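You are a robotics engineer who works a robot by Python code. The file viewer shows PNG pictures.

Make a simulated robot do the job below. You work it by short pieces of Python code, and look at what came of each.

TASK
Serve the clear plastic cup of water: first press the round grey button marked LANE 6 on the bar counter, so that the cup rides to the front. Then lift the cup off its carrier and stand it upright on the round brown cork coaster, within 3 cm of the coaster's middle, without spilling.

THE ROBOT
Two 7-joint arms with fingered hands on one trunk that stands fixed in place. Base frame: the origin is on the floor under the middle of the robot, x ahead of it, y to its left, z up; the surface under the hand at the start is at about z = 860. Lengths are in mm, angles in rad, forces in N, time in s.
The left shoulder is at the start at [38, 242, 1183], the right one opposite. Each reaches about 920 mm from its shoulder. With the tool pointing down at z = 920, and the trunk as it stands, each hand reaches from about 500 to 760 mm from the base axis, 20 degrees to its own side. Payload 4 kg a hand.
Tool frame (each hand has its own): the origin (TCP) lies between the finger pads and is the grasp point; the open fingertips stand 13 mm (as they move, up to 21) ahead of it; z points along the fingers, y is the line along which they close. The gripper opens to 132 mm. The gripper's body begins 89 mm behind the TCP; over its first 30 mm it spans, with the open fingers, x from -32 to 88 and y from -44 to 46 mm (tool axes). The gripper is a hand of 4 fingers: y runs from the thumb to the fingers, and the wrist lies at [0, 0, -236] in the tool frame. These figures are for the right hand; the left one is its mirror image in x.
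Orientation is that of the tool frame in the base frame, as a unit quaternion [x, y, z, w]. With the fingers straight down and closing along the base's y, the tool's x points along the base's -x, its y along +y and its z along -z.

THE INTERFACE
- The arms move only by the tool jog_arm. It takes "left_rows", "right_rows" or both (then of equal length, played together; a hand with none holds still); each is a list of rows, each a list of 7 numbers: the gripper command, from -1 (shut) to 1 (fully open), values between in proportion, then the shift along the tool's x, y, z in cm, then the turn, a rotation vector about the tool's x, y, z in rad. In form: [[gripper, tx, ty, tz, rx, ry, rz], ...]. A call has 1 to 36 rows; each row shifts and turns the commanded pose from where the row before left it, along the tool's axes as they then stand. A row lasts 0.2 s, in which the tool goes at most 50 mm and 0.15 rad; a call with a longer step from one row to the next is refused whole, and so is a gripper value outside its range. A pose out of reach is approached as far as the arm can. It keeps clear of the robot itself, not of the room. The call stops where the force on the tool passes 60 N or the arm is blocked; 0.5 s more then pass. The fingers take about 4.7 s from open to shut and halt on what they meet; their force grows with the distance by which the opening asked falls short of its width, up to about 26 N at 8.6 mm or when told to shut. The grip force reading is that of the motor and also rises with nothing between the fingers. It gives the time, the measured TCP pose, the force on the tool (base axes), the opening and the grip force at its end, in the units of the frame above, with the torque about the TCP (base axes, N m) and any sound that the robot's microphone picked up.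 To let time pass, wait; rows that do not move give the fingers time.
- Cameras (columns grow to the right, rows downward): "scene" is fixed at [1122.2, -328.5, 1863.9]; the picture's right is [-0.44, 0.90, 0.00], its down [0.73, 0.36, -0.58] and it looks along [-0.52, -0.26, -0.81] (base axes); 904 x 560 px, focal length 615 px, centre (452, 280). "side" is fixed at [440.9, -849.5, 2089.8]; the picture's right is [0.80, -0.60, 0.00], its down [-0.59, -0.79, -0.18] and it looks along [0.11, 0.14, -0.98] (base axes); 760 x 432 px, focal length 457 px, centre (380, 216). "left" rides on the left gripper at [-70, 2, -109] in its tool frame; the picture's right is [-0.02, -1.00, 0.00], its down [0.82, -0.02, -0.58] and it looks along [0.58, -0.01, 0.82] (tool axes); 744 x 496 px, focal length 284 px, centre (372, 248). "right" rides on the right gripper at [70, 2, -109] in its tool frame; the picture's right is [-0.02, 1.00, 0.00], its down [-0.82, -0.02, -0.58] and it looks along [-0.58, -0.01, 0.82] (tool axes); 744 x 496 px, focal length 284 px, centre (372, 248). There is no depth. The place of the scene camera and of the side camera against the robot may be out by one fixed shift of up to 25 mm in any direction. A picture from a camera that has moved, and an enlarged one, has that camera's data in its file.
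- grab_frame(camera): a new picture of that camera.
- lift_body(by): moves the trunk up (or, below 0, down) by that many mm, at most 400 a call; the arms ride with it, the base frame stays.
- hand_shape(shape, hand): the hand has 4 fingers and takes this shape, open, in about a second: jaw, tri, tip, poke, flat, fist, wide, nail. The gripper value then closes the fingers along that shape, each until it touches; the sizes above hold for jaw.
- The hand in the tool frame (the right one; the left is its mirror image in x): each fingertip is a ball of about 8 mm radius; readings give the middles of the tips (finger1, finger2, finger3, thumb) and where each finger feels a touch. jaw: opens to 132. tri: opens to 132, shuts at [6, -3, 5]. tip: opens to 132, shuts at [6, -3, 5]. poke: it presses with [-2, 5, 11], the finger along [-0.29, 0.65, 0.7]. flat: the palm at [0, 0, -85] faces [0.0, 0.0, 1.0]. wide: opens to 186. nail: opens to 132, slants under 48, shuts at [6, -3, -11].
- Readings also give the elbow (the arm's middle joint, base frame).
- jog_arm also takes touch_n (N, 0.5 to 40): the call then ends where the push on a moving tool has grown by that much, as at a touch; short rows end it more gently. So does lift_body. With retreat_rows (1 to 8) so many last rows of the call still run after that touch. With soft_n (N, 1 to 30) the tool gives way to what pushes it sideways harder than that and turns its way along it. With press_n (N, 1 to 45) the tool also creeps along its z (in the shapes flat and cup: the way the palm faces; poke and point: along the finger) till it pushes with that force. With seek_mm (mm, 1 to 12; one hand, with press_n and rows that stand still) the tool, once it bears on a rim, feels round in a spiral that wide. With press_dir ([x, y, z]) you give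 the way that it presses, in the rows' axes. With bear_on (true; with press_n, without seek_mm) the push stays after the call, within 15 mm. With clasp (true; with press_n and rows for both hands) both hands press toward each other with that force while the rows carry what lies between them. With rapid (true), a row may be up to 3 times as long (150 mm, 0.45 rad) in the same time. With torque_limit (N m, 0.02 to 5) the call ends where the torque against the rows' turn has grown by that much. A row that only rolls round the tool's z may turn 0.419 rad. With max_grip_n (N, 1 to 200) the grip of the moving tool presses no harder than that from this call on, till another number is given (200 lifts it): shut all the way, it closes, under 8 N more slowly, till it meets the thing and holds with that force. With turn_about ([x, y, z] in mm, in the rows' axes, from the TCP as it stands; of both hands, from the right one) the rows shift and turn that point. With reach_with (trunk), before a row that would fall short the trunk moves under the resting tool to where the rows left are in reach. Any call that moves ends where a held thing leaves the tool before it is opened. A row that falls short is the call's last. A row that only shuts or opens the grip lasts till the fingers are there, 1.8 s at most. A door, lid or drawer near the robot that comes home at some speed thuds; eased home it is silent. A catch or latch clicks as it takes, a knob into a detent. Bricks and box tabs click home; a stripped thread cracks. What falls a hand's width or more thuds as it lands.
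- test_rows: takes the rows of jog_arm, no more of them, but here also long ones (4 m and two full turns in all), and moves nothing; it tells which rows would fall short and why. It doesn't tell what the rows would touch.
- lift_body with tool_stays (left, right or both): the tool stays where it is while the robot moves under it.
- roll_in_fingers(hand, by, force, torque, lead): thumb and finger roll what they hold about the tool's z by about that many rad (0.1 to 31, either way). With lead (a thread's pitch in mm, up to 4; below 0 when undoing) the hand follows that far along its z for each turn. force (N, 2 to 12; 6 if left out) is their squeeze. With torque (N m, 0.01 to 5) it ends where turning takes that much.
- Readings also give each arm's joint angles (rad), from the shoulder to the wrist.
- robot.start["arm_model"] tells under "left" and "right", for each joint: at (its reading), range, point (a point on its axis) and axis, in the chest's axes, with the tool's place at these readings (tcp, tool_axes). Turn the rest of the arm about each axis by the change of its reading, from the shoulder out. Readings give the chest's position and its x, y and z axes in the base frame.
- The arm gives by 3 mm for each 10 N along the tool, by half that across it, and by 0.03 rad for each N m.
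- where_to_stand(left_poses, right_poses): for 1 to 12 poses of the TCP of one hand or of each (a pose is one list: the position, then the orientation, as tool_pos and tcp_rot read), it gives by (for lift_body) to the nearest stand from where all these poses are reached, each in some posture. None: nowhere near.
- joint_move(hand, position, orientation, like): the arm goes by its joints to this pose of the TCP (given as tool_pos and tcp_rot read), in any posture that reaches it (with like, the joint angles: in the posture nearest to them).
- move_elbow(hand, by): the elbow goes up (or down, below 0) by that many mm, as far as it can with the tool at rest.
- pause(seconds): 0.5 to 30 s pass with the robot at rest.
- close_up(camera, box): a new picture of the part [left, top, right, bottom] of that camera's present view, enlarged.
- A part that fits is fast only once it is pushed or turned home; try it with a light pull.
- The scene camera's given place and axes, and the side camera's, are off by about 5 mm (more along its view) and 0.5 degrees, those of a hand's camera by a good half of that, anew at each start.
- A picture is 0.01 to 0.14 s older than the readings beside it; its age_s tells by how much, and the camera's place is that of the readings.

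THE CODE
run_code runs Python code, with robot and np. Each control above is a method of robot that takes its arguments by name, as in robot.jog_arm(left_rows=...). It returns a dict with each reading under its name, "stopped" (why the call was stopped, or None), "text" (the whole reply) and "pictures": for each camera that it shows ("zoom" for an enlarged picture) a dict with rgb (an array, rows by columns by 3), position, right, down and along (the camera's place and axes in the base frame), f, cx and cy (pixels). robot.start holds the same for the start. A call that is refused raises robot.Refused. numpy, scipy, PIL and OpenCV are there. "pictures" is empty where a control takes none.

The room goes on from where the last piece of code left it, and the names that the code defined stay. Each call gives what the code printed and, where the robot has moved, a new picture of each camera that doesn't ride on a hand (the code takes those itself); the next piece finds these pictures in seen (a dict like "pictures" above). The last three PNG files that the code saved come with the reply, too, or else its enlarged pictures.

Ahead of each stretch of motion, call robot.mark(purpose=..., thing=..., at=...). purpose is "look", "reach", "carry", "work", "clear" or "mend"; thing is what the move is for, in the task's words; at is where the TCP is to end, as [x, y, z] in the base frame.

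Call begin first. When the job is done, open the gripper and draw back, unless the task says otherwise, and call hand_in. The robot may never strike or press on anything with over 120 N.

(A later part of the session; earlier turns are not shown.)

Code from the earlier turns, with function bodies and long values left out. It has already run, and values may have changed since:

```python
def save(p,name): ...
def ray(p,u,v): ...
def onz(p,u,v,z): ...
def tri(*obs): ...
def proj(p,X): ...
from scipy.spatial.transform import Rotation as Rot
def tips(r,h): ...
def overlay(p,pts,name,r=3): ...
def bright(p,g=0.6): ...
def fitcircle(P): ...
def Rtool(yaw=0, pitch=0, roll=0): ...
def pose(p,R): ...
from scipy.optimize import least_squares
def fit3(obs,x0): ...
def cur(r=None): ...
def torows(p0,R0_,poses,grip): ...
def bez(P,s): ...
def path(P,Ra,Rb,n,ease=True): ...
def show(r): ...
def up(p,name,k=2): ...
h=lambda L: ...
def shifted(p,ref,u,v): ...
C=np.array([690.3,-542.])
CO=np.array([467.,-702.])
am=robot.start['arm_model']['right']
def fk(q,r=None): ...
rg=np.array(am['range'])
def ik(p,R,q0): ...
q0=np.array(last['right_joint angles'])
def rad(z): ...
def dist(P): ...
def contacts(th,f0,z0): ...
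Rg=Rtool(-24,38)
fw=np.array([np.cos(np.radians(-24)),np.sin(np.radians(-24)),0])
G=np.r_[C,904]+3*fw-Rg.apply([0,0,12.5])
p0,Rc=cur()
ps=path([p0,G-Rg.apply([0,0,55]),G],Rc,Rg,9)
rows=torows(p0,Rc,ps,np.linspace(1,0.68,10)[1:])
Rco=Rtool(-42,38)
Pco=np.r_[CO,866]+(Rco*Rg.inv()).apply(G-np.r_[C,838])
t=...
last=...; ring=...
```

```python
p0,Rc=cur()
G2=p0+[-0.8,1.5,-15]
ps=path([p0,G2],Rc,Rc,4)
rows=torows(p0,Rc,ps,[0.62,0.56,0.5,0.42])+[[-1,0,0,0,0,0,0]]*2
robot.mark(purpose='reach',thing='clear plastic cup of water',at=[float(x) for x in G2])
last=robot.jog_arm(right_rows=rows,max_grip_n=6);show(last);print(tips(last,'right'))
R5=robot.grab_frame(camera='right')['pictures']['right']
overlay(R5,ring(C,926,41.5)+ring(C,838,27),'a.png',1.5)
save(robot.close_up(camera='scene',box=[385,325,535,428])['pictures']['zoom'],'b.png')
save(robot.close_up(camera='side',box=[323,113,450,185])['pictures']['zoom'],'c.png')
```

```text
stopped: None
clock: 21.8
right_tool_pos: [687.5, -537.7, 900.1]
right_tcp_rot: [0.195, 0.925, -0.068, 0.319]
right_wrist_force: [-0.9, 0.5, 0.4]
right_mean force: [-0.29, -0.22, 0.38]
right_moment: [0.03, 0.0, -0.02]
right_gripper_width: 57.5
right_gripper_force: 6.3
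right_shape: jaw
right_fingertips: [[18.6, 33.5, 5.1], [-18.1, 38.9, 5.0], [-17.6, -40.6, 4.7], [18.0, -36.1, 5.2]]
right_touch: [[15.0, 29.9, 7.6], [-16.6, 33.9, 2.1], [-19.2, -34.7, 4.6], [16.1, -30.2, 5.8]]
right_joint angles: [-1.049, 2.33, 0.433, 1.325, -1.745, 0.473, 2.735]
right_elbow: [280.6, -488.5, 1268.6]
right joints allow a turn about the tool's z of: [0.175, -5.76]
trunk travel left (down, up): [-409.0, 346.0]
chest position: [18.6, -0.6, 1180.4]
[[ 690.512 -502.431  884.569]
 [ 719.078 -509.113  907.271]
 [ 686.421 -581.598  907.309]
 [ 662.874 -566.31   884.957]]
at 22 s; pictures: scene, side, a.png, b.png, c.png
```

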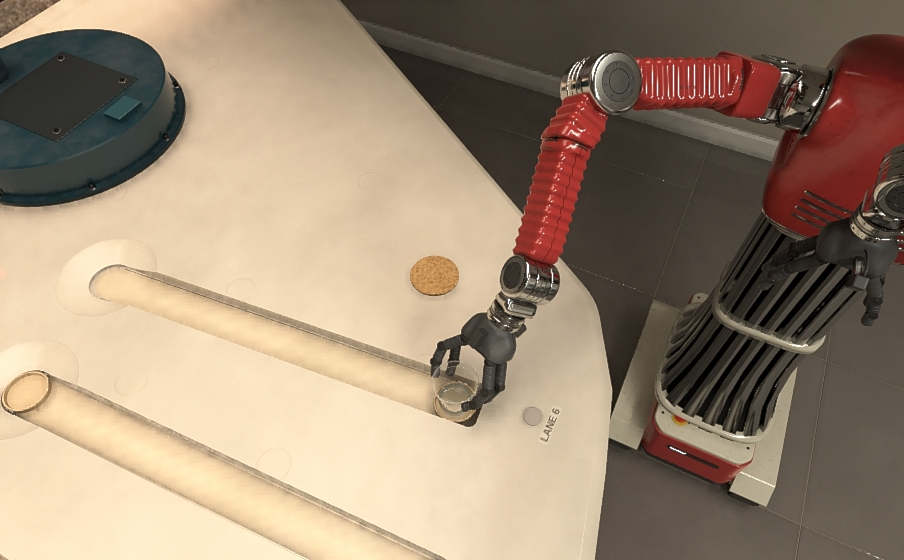

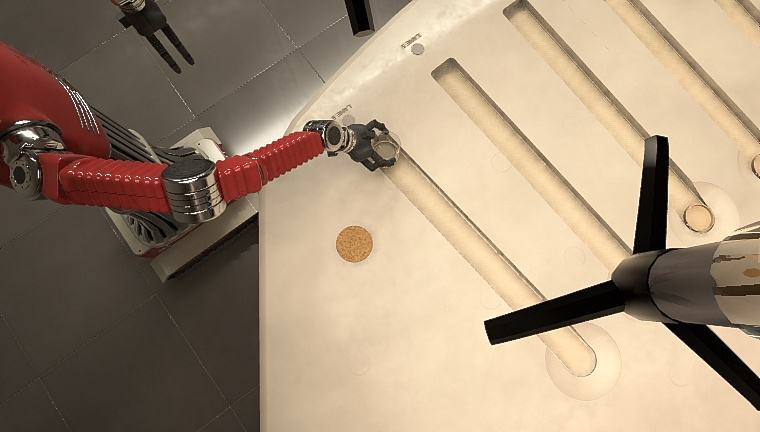

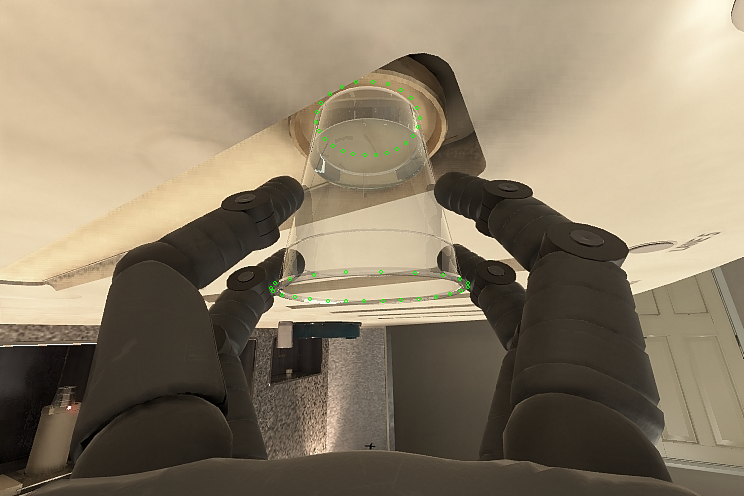

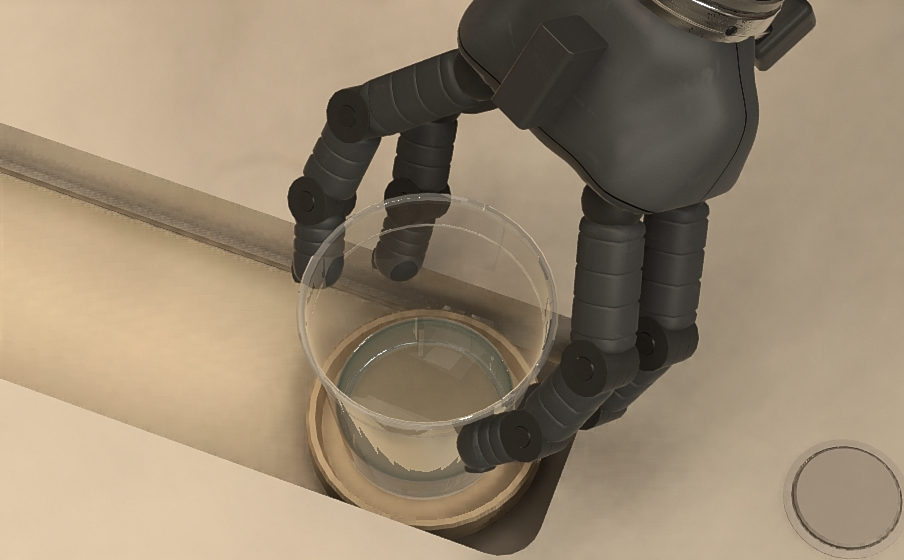

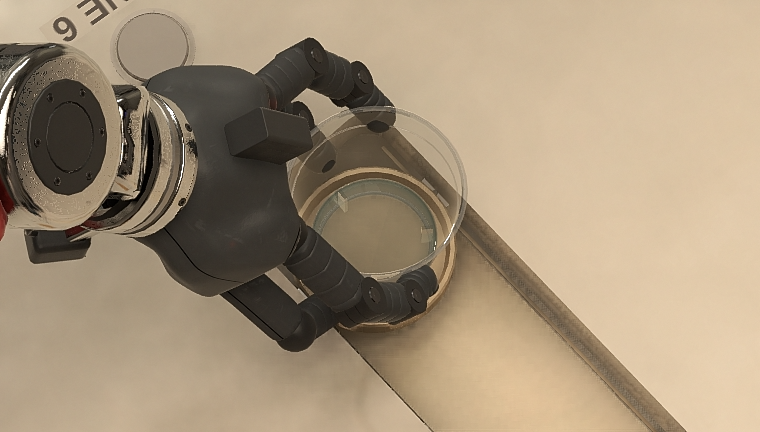

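```python
pg,Rgm=cur();grasp=last
p0,Rc=cur();U=p0+[0,0,55]
robot.mark(purpose='carry',thing='clear plastic cup of water',at=[float(x) for x in U])
last=robot.jog_arm(right_rows=torows(p0,Rc,path([p0,U],Rc,Rc,8),-1));show(last)
R6=robot.grab_frame(camera='right')['pictures']['right']
def held(P):
    p,R=cur();return p+(R*Rgm.inv()).apply(np.array(P)-pg)
overlay(R6,held(ring(C,926,41.5)+ring(C,838,27)),'a.png',1.5)
save(robot.close_up(camera='scene',box=[385,315,535,428])['pictures']['zoom'],'b.png')
```

```text
stopped: None
clock: 23.7
right_tool_pos: [686.8, -539.7, 956.1]
right_tcp_rot: [0.196, 0.925, -0.068, 0.319]
right_wrist_force: [0.5, 0.3, -0.5]
right_moment: [0.02, -0.01, 0.01]
right_gripper_width: 57.6
right_gripper_force: 5.9
right_shape: jaw
right_fingertips: [[18.6, 33.5, 5.1], [-18.1, 38.9, 5.0], [-17.6, -40.6, 4.7], [17.8, -35.1, 5.4]]
right_touch: [[15.0, 29.9, 6.9], [-18.0, 33.7, 2.7], [-17.8, -35.2, 4.3], [15.6, -30.6, 5.8]]
right_joint angles: [-0.929, 2.306, 0.44, 1.358, -1.644, 0.56, 2.609]
right_elbow: [261.8, -496.2, 1290.8]
right joints allow a turn about the tool's z of: [0.349, -5.585]
trunk travel left (down, up): [-409.0, 346.0]
chest position: [18.7, -0.6, 1180.4]
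at 24 s; pictures: scene, side, a.png, b.png
```

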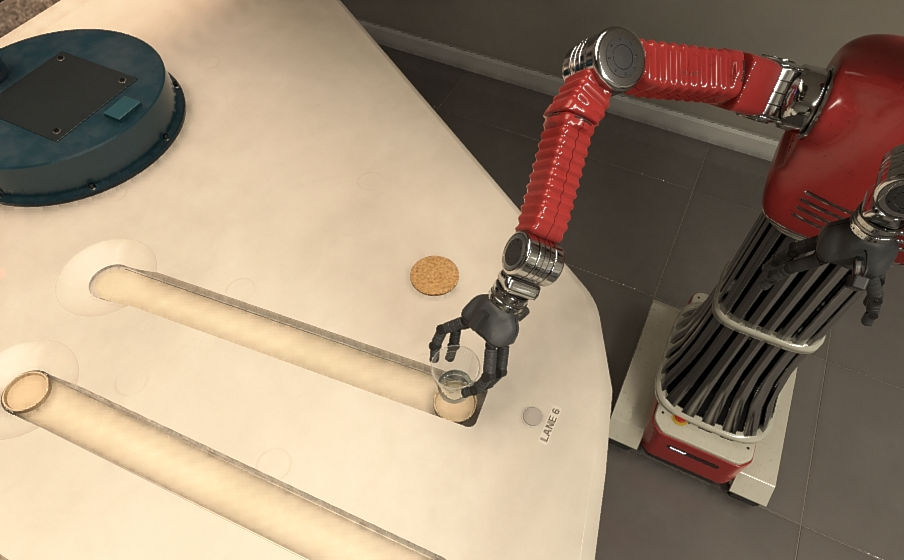

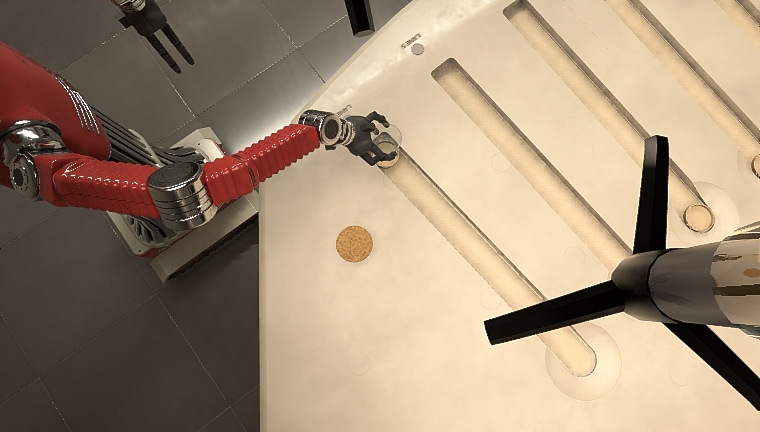

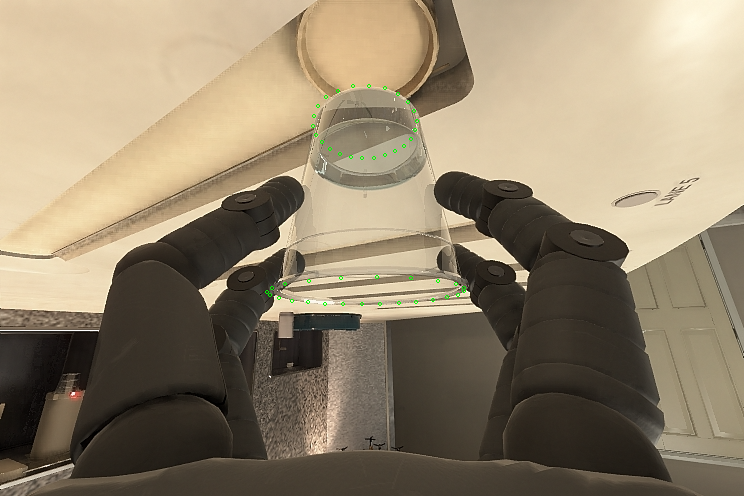

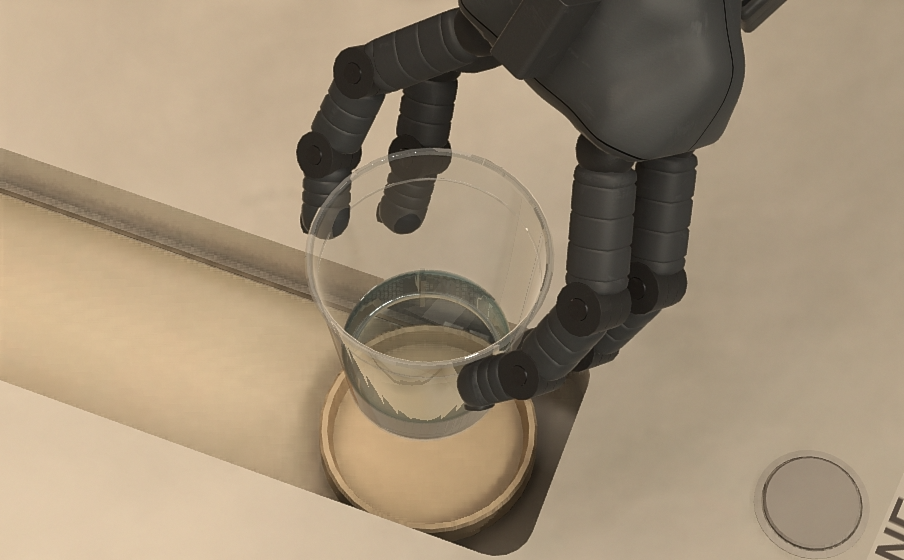

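```python
p0,Rc=cur()
Rco=Rot.from_euler('z',-14,degrees=True)*Rc
off=Rgm.inv().apply(np.r_[C,838]-pg)
Pco=np.r_[CO,865]-Rco.apply(off);H=Pco+[0,0,12]
d=(H-p0)*[1,1,0]
ps=path([p0,p0+0.2*d+[0,0,20],H+[0,0,45],H],Rc,Rco,20)
rows=torows(p0,Rc,ps,-1)
t=robot.test_rows(right_rows=rows+torows(H,Rco,[(Pco-[0,0,5],Rco),(Pco-Rco.apply([0,0,110]),Rco)],-1))['text'];print(H,t)
if 'every row' in t:
    robot.mark(purpose='carry',thing='clear plastic cup of water',at=[float(x) for x in Pco])
    last=robot.jog_arm(right_rows=rows);show(last)
    R7=robot.grab_frame(camera='right')['pictures']['right']
    overlay(R7,list(held(ring(C,926,41.5)+ring(C,838,27)))+ring(CO,865,50),'a.png',1.5)
    save(robot.close_up(camera='scene',box=[360,205,520,305])['pictures']['zoom'],'b.png')
    save(robot.close_up(camera='side',box=[291,203,418,275])['pictures']['zoom'],'c.png')
    print(held([np.r_[C,838]]))
```

```text
[ 465.315 -697.184  939.102] every row is in reach
right fingertips at the last pose, as now bent (base frame): [[425.0, -621.0, 997.0], [450.0, -634.0, 1020.0], [401.0, -697.0, 1020.0], [382.0, -675.0, 997.0]]
stopped: None
clock: 27.9
right_tool_pos: [465.9, -696.8, 938.2]
right_tcp_rot: [0.307, 0.894, -0.105, 0.309]
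right_wrist_force: [-0.3, 0.0, -0.3]
right_moment: [-0.01, 0.03, 0.0]
right_gripper_width: 57.6
right_gripper_force: 6.0
right_shape: jaw
right_fingertips: [[18.6, 33.5, 5.1], [-18.1, 38.9, 5.0], [-17.6, -40.6, 4.7], [17.8, -35.1, 5.4]]
right_touch: [[15.7, 30.1, 6.8], [-17.5, 34.2, 3.2], [-18.1, -35.7, 3.9], [16.1, -30.2, 5.7]]
right_joint angles: [0.157, 1.864, -0.541, 1.752, -2.023, 0.667, 2.724]
right_elbow: [55.5, -584.0, 1273.2]
right joints allow a turn about the tool's z of: [0.349, -6.283]
trunk travel left (down, up): [-409.0, 346.0]
chest position: [18.4, -0.8, 1180.4]
[[ 467.723 -701.5    876.093]]
at 28 s; pictures: scene, side, a.png, b.png, c.png
```

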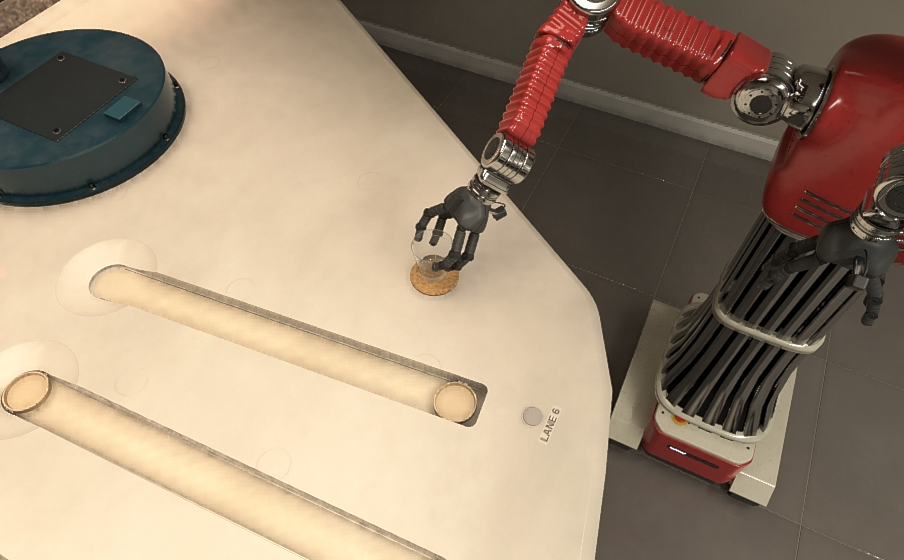

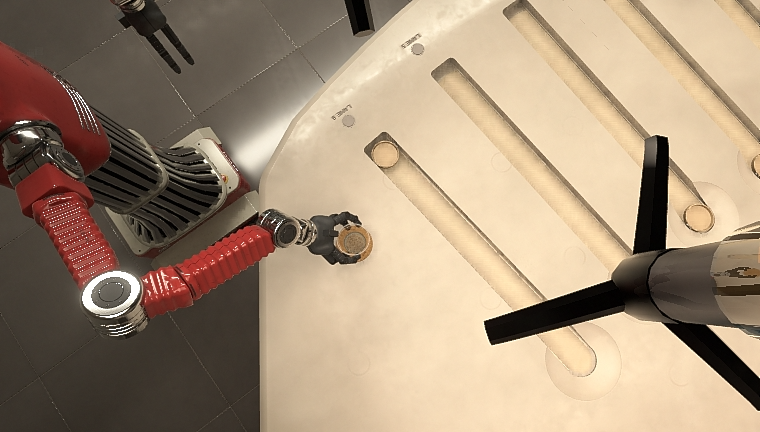

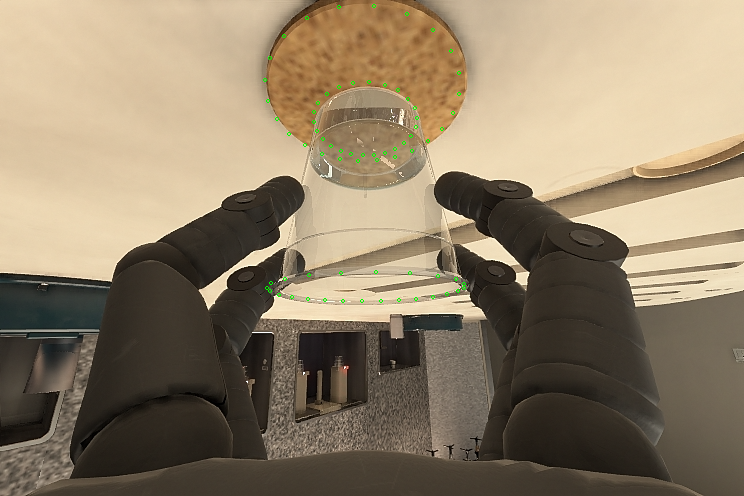

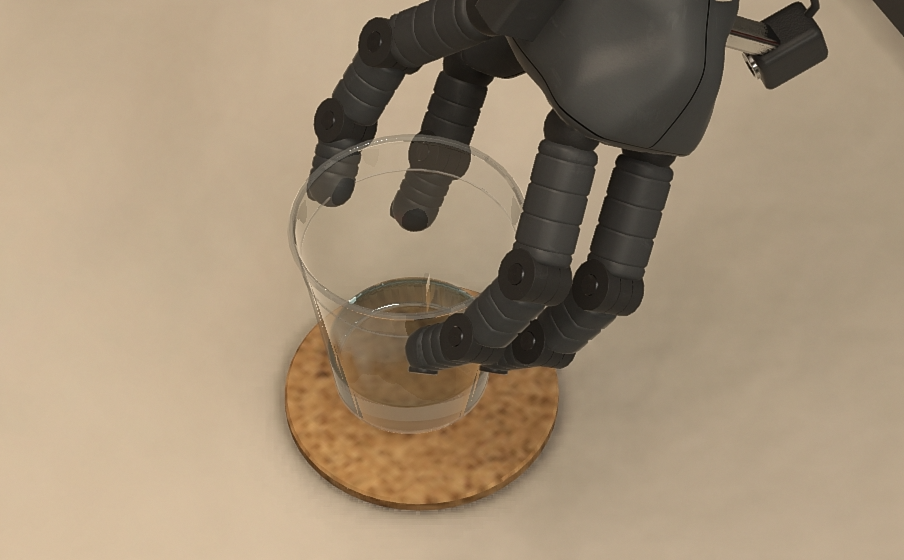

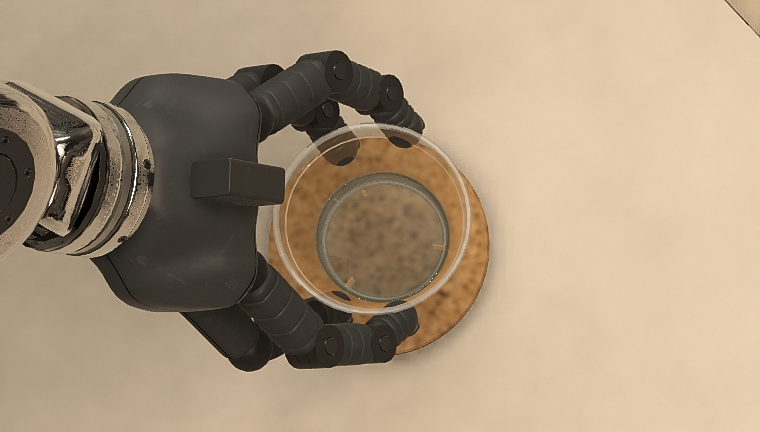

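```python
p0,Rc=cur()
dz=np.cumsum([2,2.5,2,1.5]+[1.1]*9)
ps=[(p0+np.array([-1.2,0.8,0])*min(1,(i+1)/3)-[0,0,z],Rc) for i,z in enumerate(dz)]
robot.mark(purpose='carry',thing='clear plastic cup of water',at=[float(x) for x in Pco])
last=robot.jog_arm(right_rows=torows(p0,Rc,ps,-1),touch_n=1.8);show(last)
print(held([np.r_[C,838]]))
R8=robot.grab_frame(camera='right')['pictures']['right'];save(R8,'a.png')
save(robot.close_up(camera='scene',box=[360,205,520,305])['pictures']['zoom'],'b.png')
```

```text
stopped: stopped in row 8 (right hand): the force on the tool changed by as much as was asked; the commanded pose now lies on the row's line, as far along as the tool got
clock: 30.0
right_tool_pos: [464.9, -694.8, 927.9]
right_tcp_rot: [0.307, 0.894, -0.105, 0.309]
right_wrist_force: [0.9, 0.3, 1.1]
right_moment: [0.02, 0.04, -0.01]
right_gripper_width: 57.6
right_gripper_force: 6.2
right_shape: jaw
right_fingertips: [[18.6, 33.5, 5.1], [-18.1, 38.9, 5.0], [-17.6, -40.6, 4.7], [17.8, -35.1, 5.4]]
right_touch: [[15.3, 29.8, 6.5], [-16.4, 33.4, 2.5], [-18.2, -35.1, 4.3], [15.9, -29.7, 6.4]]
right_joint angles: [0.157, 1.847, -0.553, 1.754, -2.059, 0.665, 2.747]
right_elbow: [56.6, -586.2, 1264.1]
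right joints allow a turn about the tool's z of: [0.349, -6.283]
trunk travel left (down, up): [-409.0, 347.0]
chest position: [18.3, -0.5, 1180.4]
stopped in row 8 (right hand): the force on the tool changed by as much as was asked; the commanded pose now lies on the row's line, as far along as the tool got
[[ 466.723 -699.5    865.793]]
at 30 s; pictures: scene, side, a.png, b.png
```

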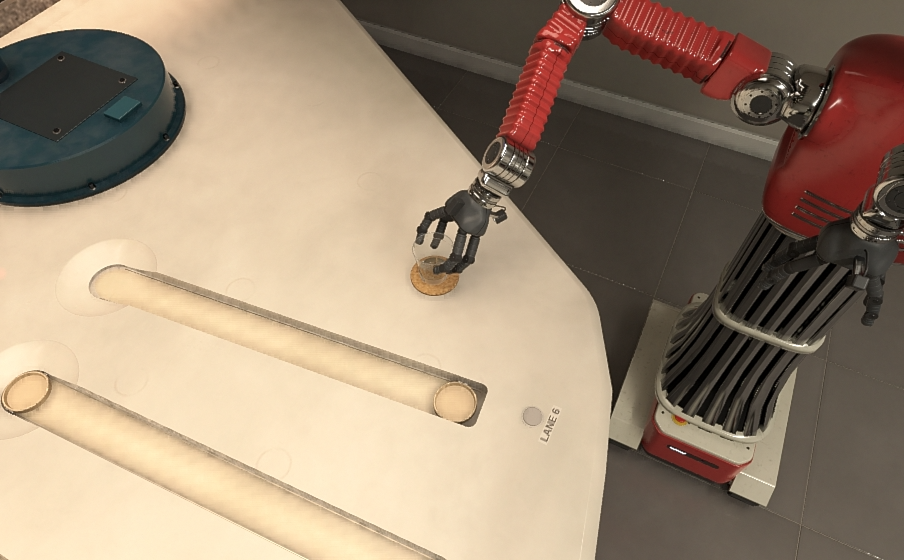

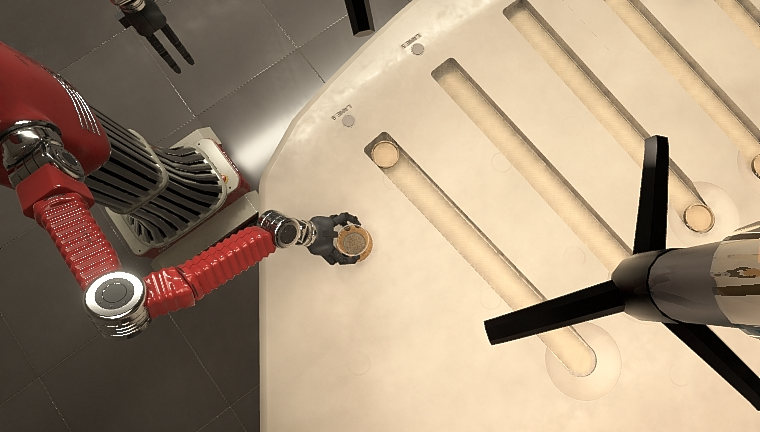

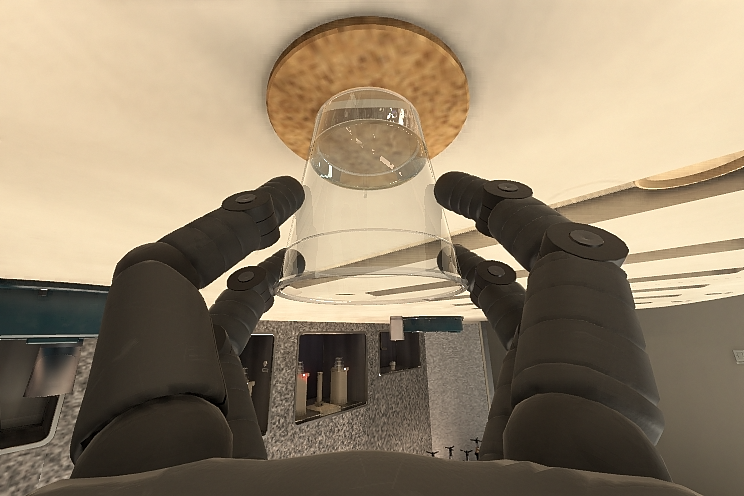

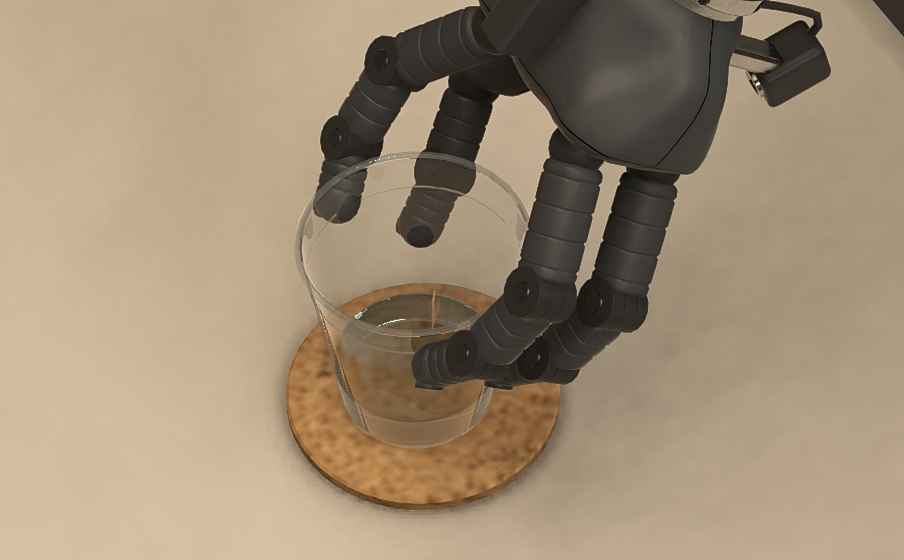

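```python
p0,Rc=cur()
E=p0-Rc.apply([0,0,120])+[0,0,25]
back=torows(p0,Rc,path([p0,p0-Rc.apply([0,0,80]),E],Rc,Rc,9),[0.8,0.9]+[1]*7)
t=robot.test_rows(right_rows=back)['text'];print(t)
robot.mark(purpose='clear',thing='clear plastic cup of water',at=[float(x) for x in E])
last=robot.jog_arm(right_rows=[[0.65,0,0,0,0,0,0]]);show(last)
if last['right_gripper_width']>100 and 'every row' in t and min(abs(np.array(last['right_fingertips'])[:,1]))>56:
    last=robot.jog_arm(right_rows=back);show(last)
R9=robot.grab_frame(camera='right')['pictures']['right'];save(R9,'a.png')
Fs=robot.close_up(camera='scene',box=[360,205,520,305])['pictures']['zoom'];save(Fs,'b.png')
Fd=robot.close_up(camera='side',box=[291,203,418,275])['pictures']['zoom'];save(Fd,'c.png')
```

```text
every row is in reach
right fingertips at the last pose, as now bent (base frame): [[419.0, -616.0, 1032.0], [444.0, -630.0, 1055.0], [395.0, -693.0, 1054.0], [376.0, -671.0, 1032.0]]
stopped: None
clock: 31.9
right_tool_pos: [465.2, -694.9, 927.7]
right_tcp_rot: [0.308, 0.894, -0.107, 0.309]
right_wrist_force: [0.6, 0.3, 0.0]
right_mean force: [-0.03, -0.15, 0.21]
right_moment: [0.01, -0.01, -0.02]
right_gripper_width: 110.0
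right_gripper_force: 0.0
right_shape: jaw
right_fingertips: [[18.2, 61.8, 6.3], [-18.4, 62.9, 6.0], [-17.6, -64.3, 6.1], [18.0, -62.4, 5.3]]
right_joint angles: [0.157, 1.845, -0.553, 1.754, -2.059, 0.665, 2.747]
right_elbow: [56.6, -586.2, 1264.1]
right joints allow a turn about the tool's z of: [0.349, -6.283]
trunk travel left (down, up): [-409.0, 347.0]
chest position: [18.3, -0.6, 1180.4]
stopped: None
clock: 34.1
right_tool_pos: [406.0, -648.7, 1046.8]
right_tcp_rot: [0.308, 0.894, -0.107, 0.309]
right_wrist_force: [0.1, 1.4, -0.7]
right_moment: [-0.01, 0.0, 0.0]
right_gripper_width: 132.1
right_gripper_force: 0.0
right_shape: jaw
right_fingertips: [[17.3, 73.9, 5.3], [-18.9, 72.9, 5.1], [-18.2, -74.0, 5.1], [18.3, -74.3, 4.5]]
right_joint angles: [0.38, 2.238, -0.703, 2.044, -1.789, 0.625, 2.73]
right_elbow: [-2.8, -532.6, 1381.0]
right joints allow a turn about the tool's z of: [0.349, -5.934]
trunk travel left (down, up): [-409.0, 347.0]
chest position: [18.3, -0.7, 1180.9]
at 34 s; pictures: scene, side, a.png, b.png, c.png
```

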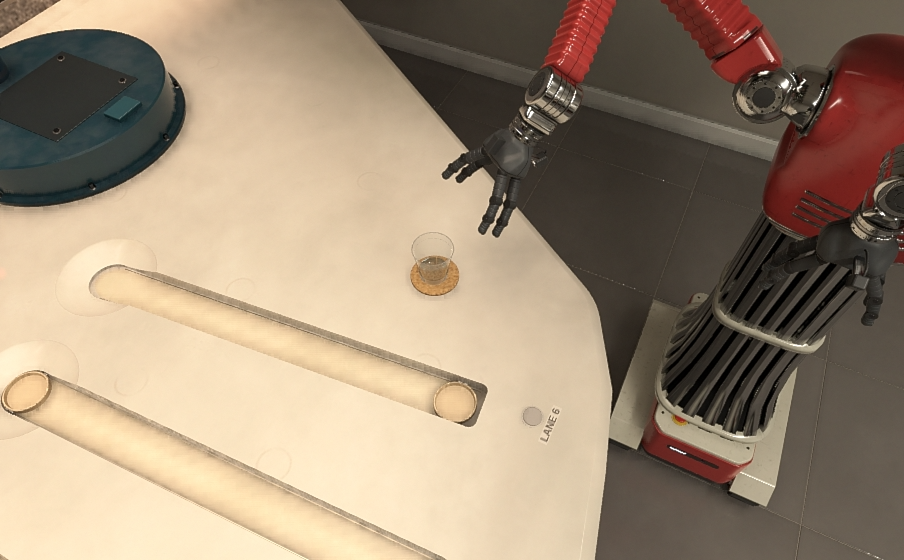

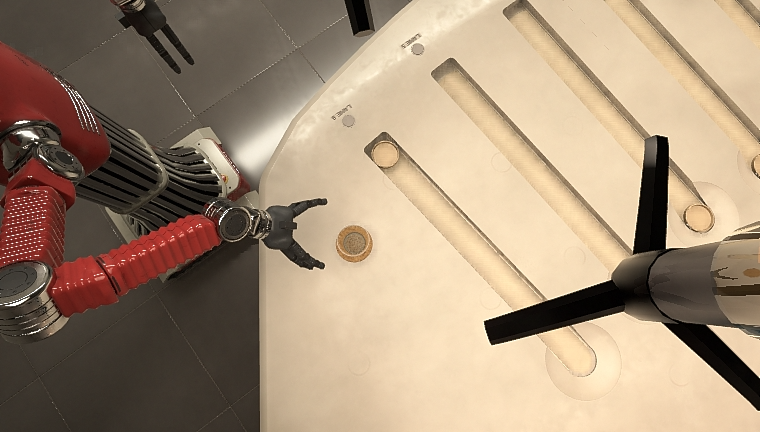

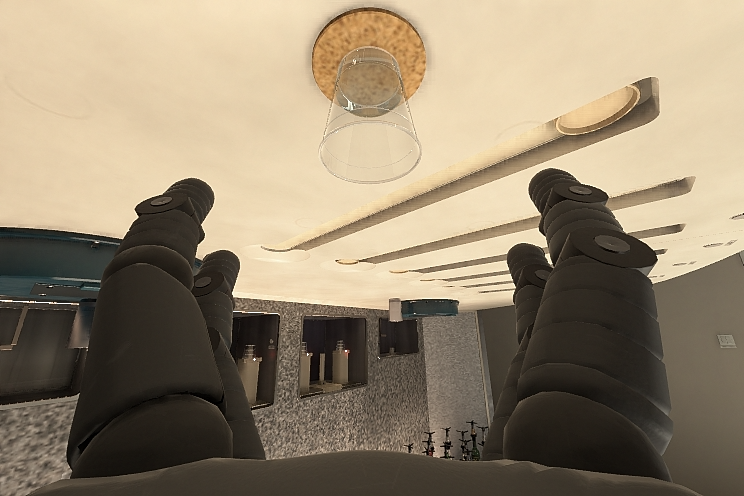

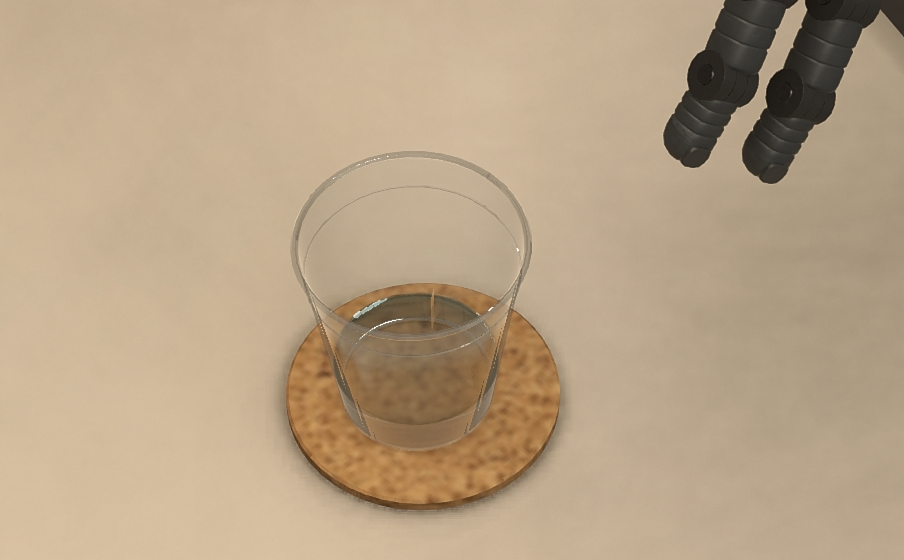

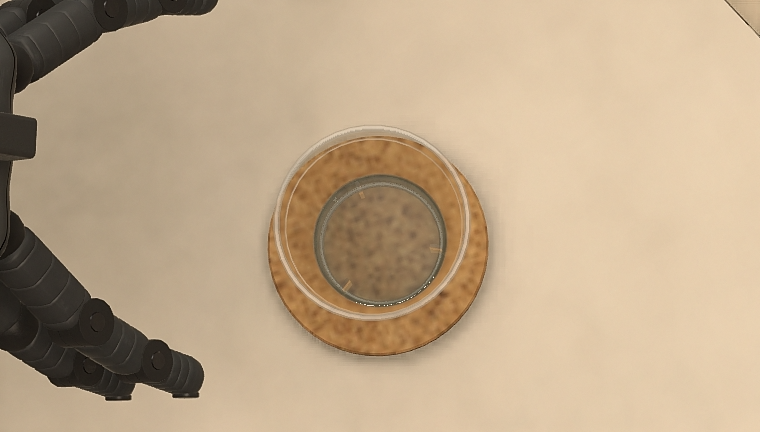

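Request:
hand_in()

```text
Handed in.
```

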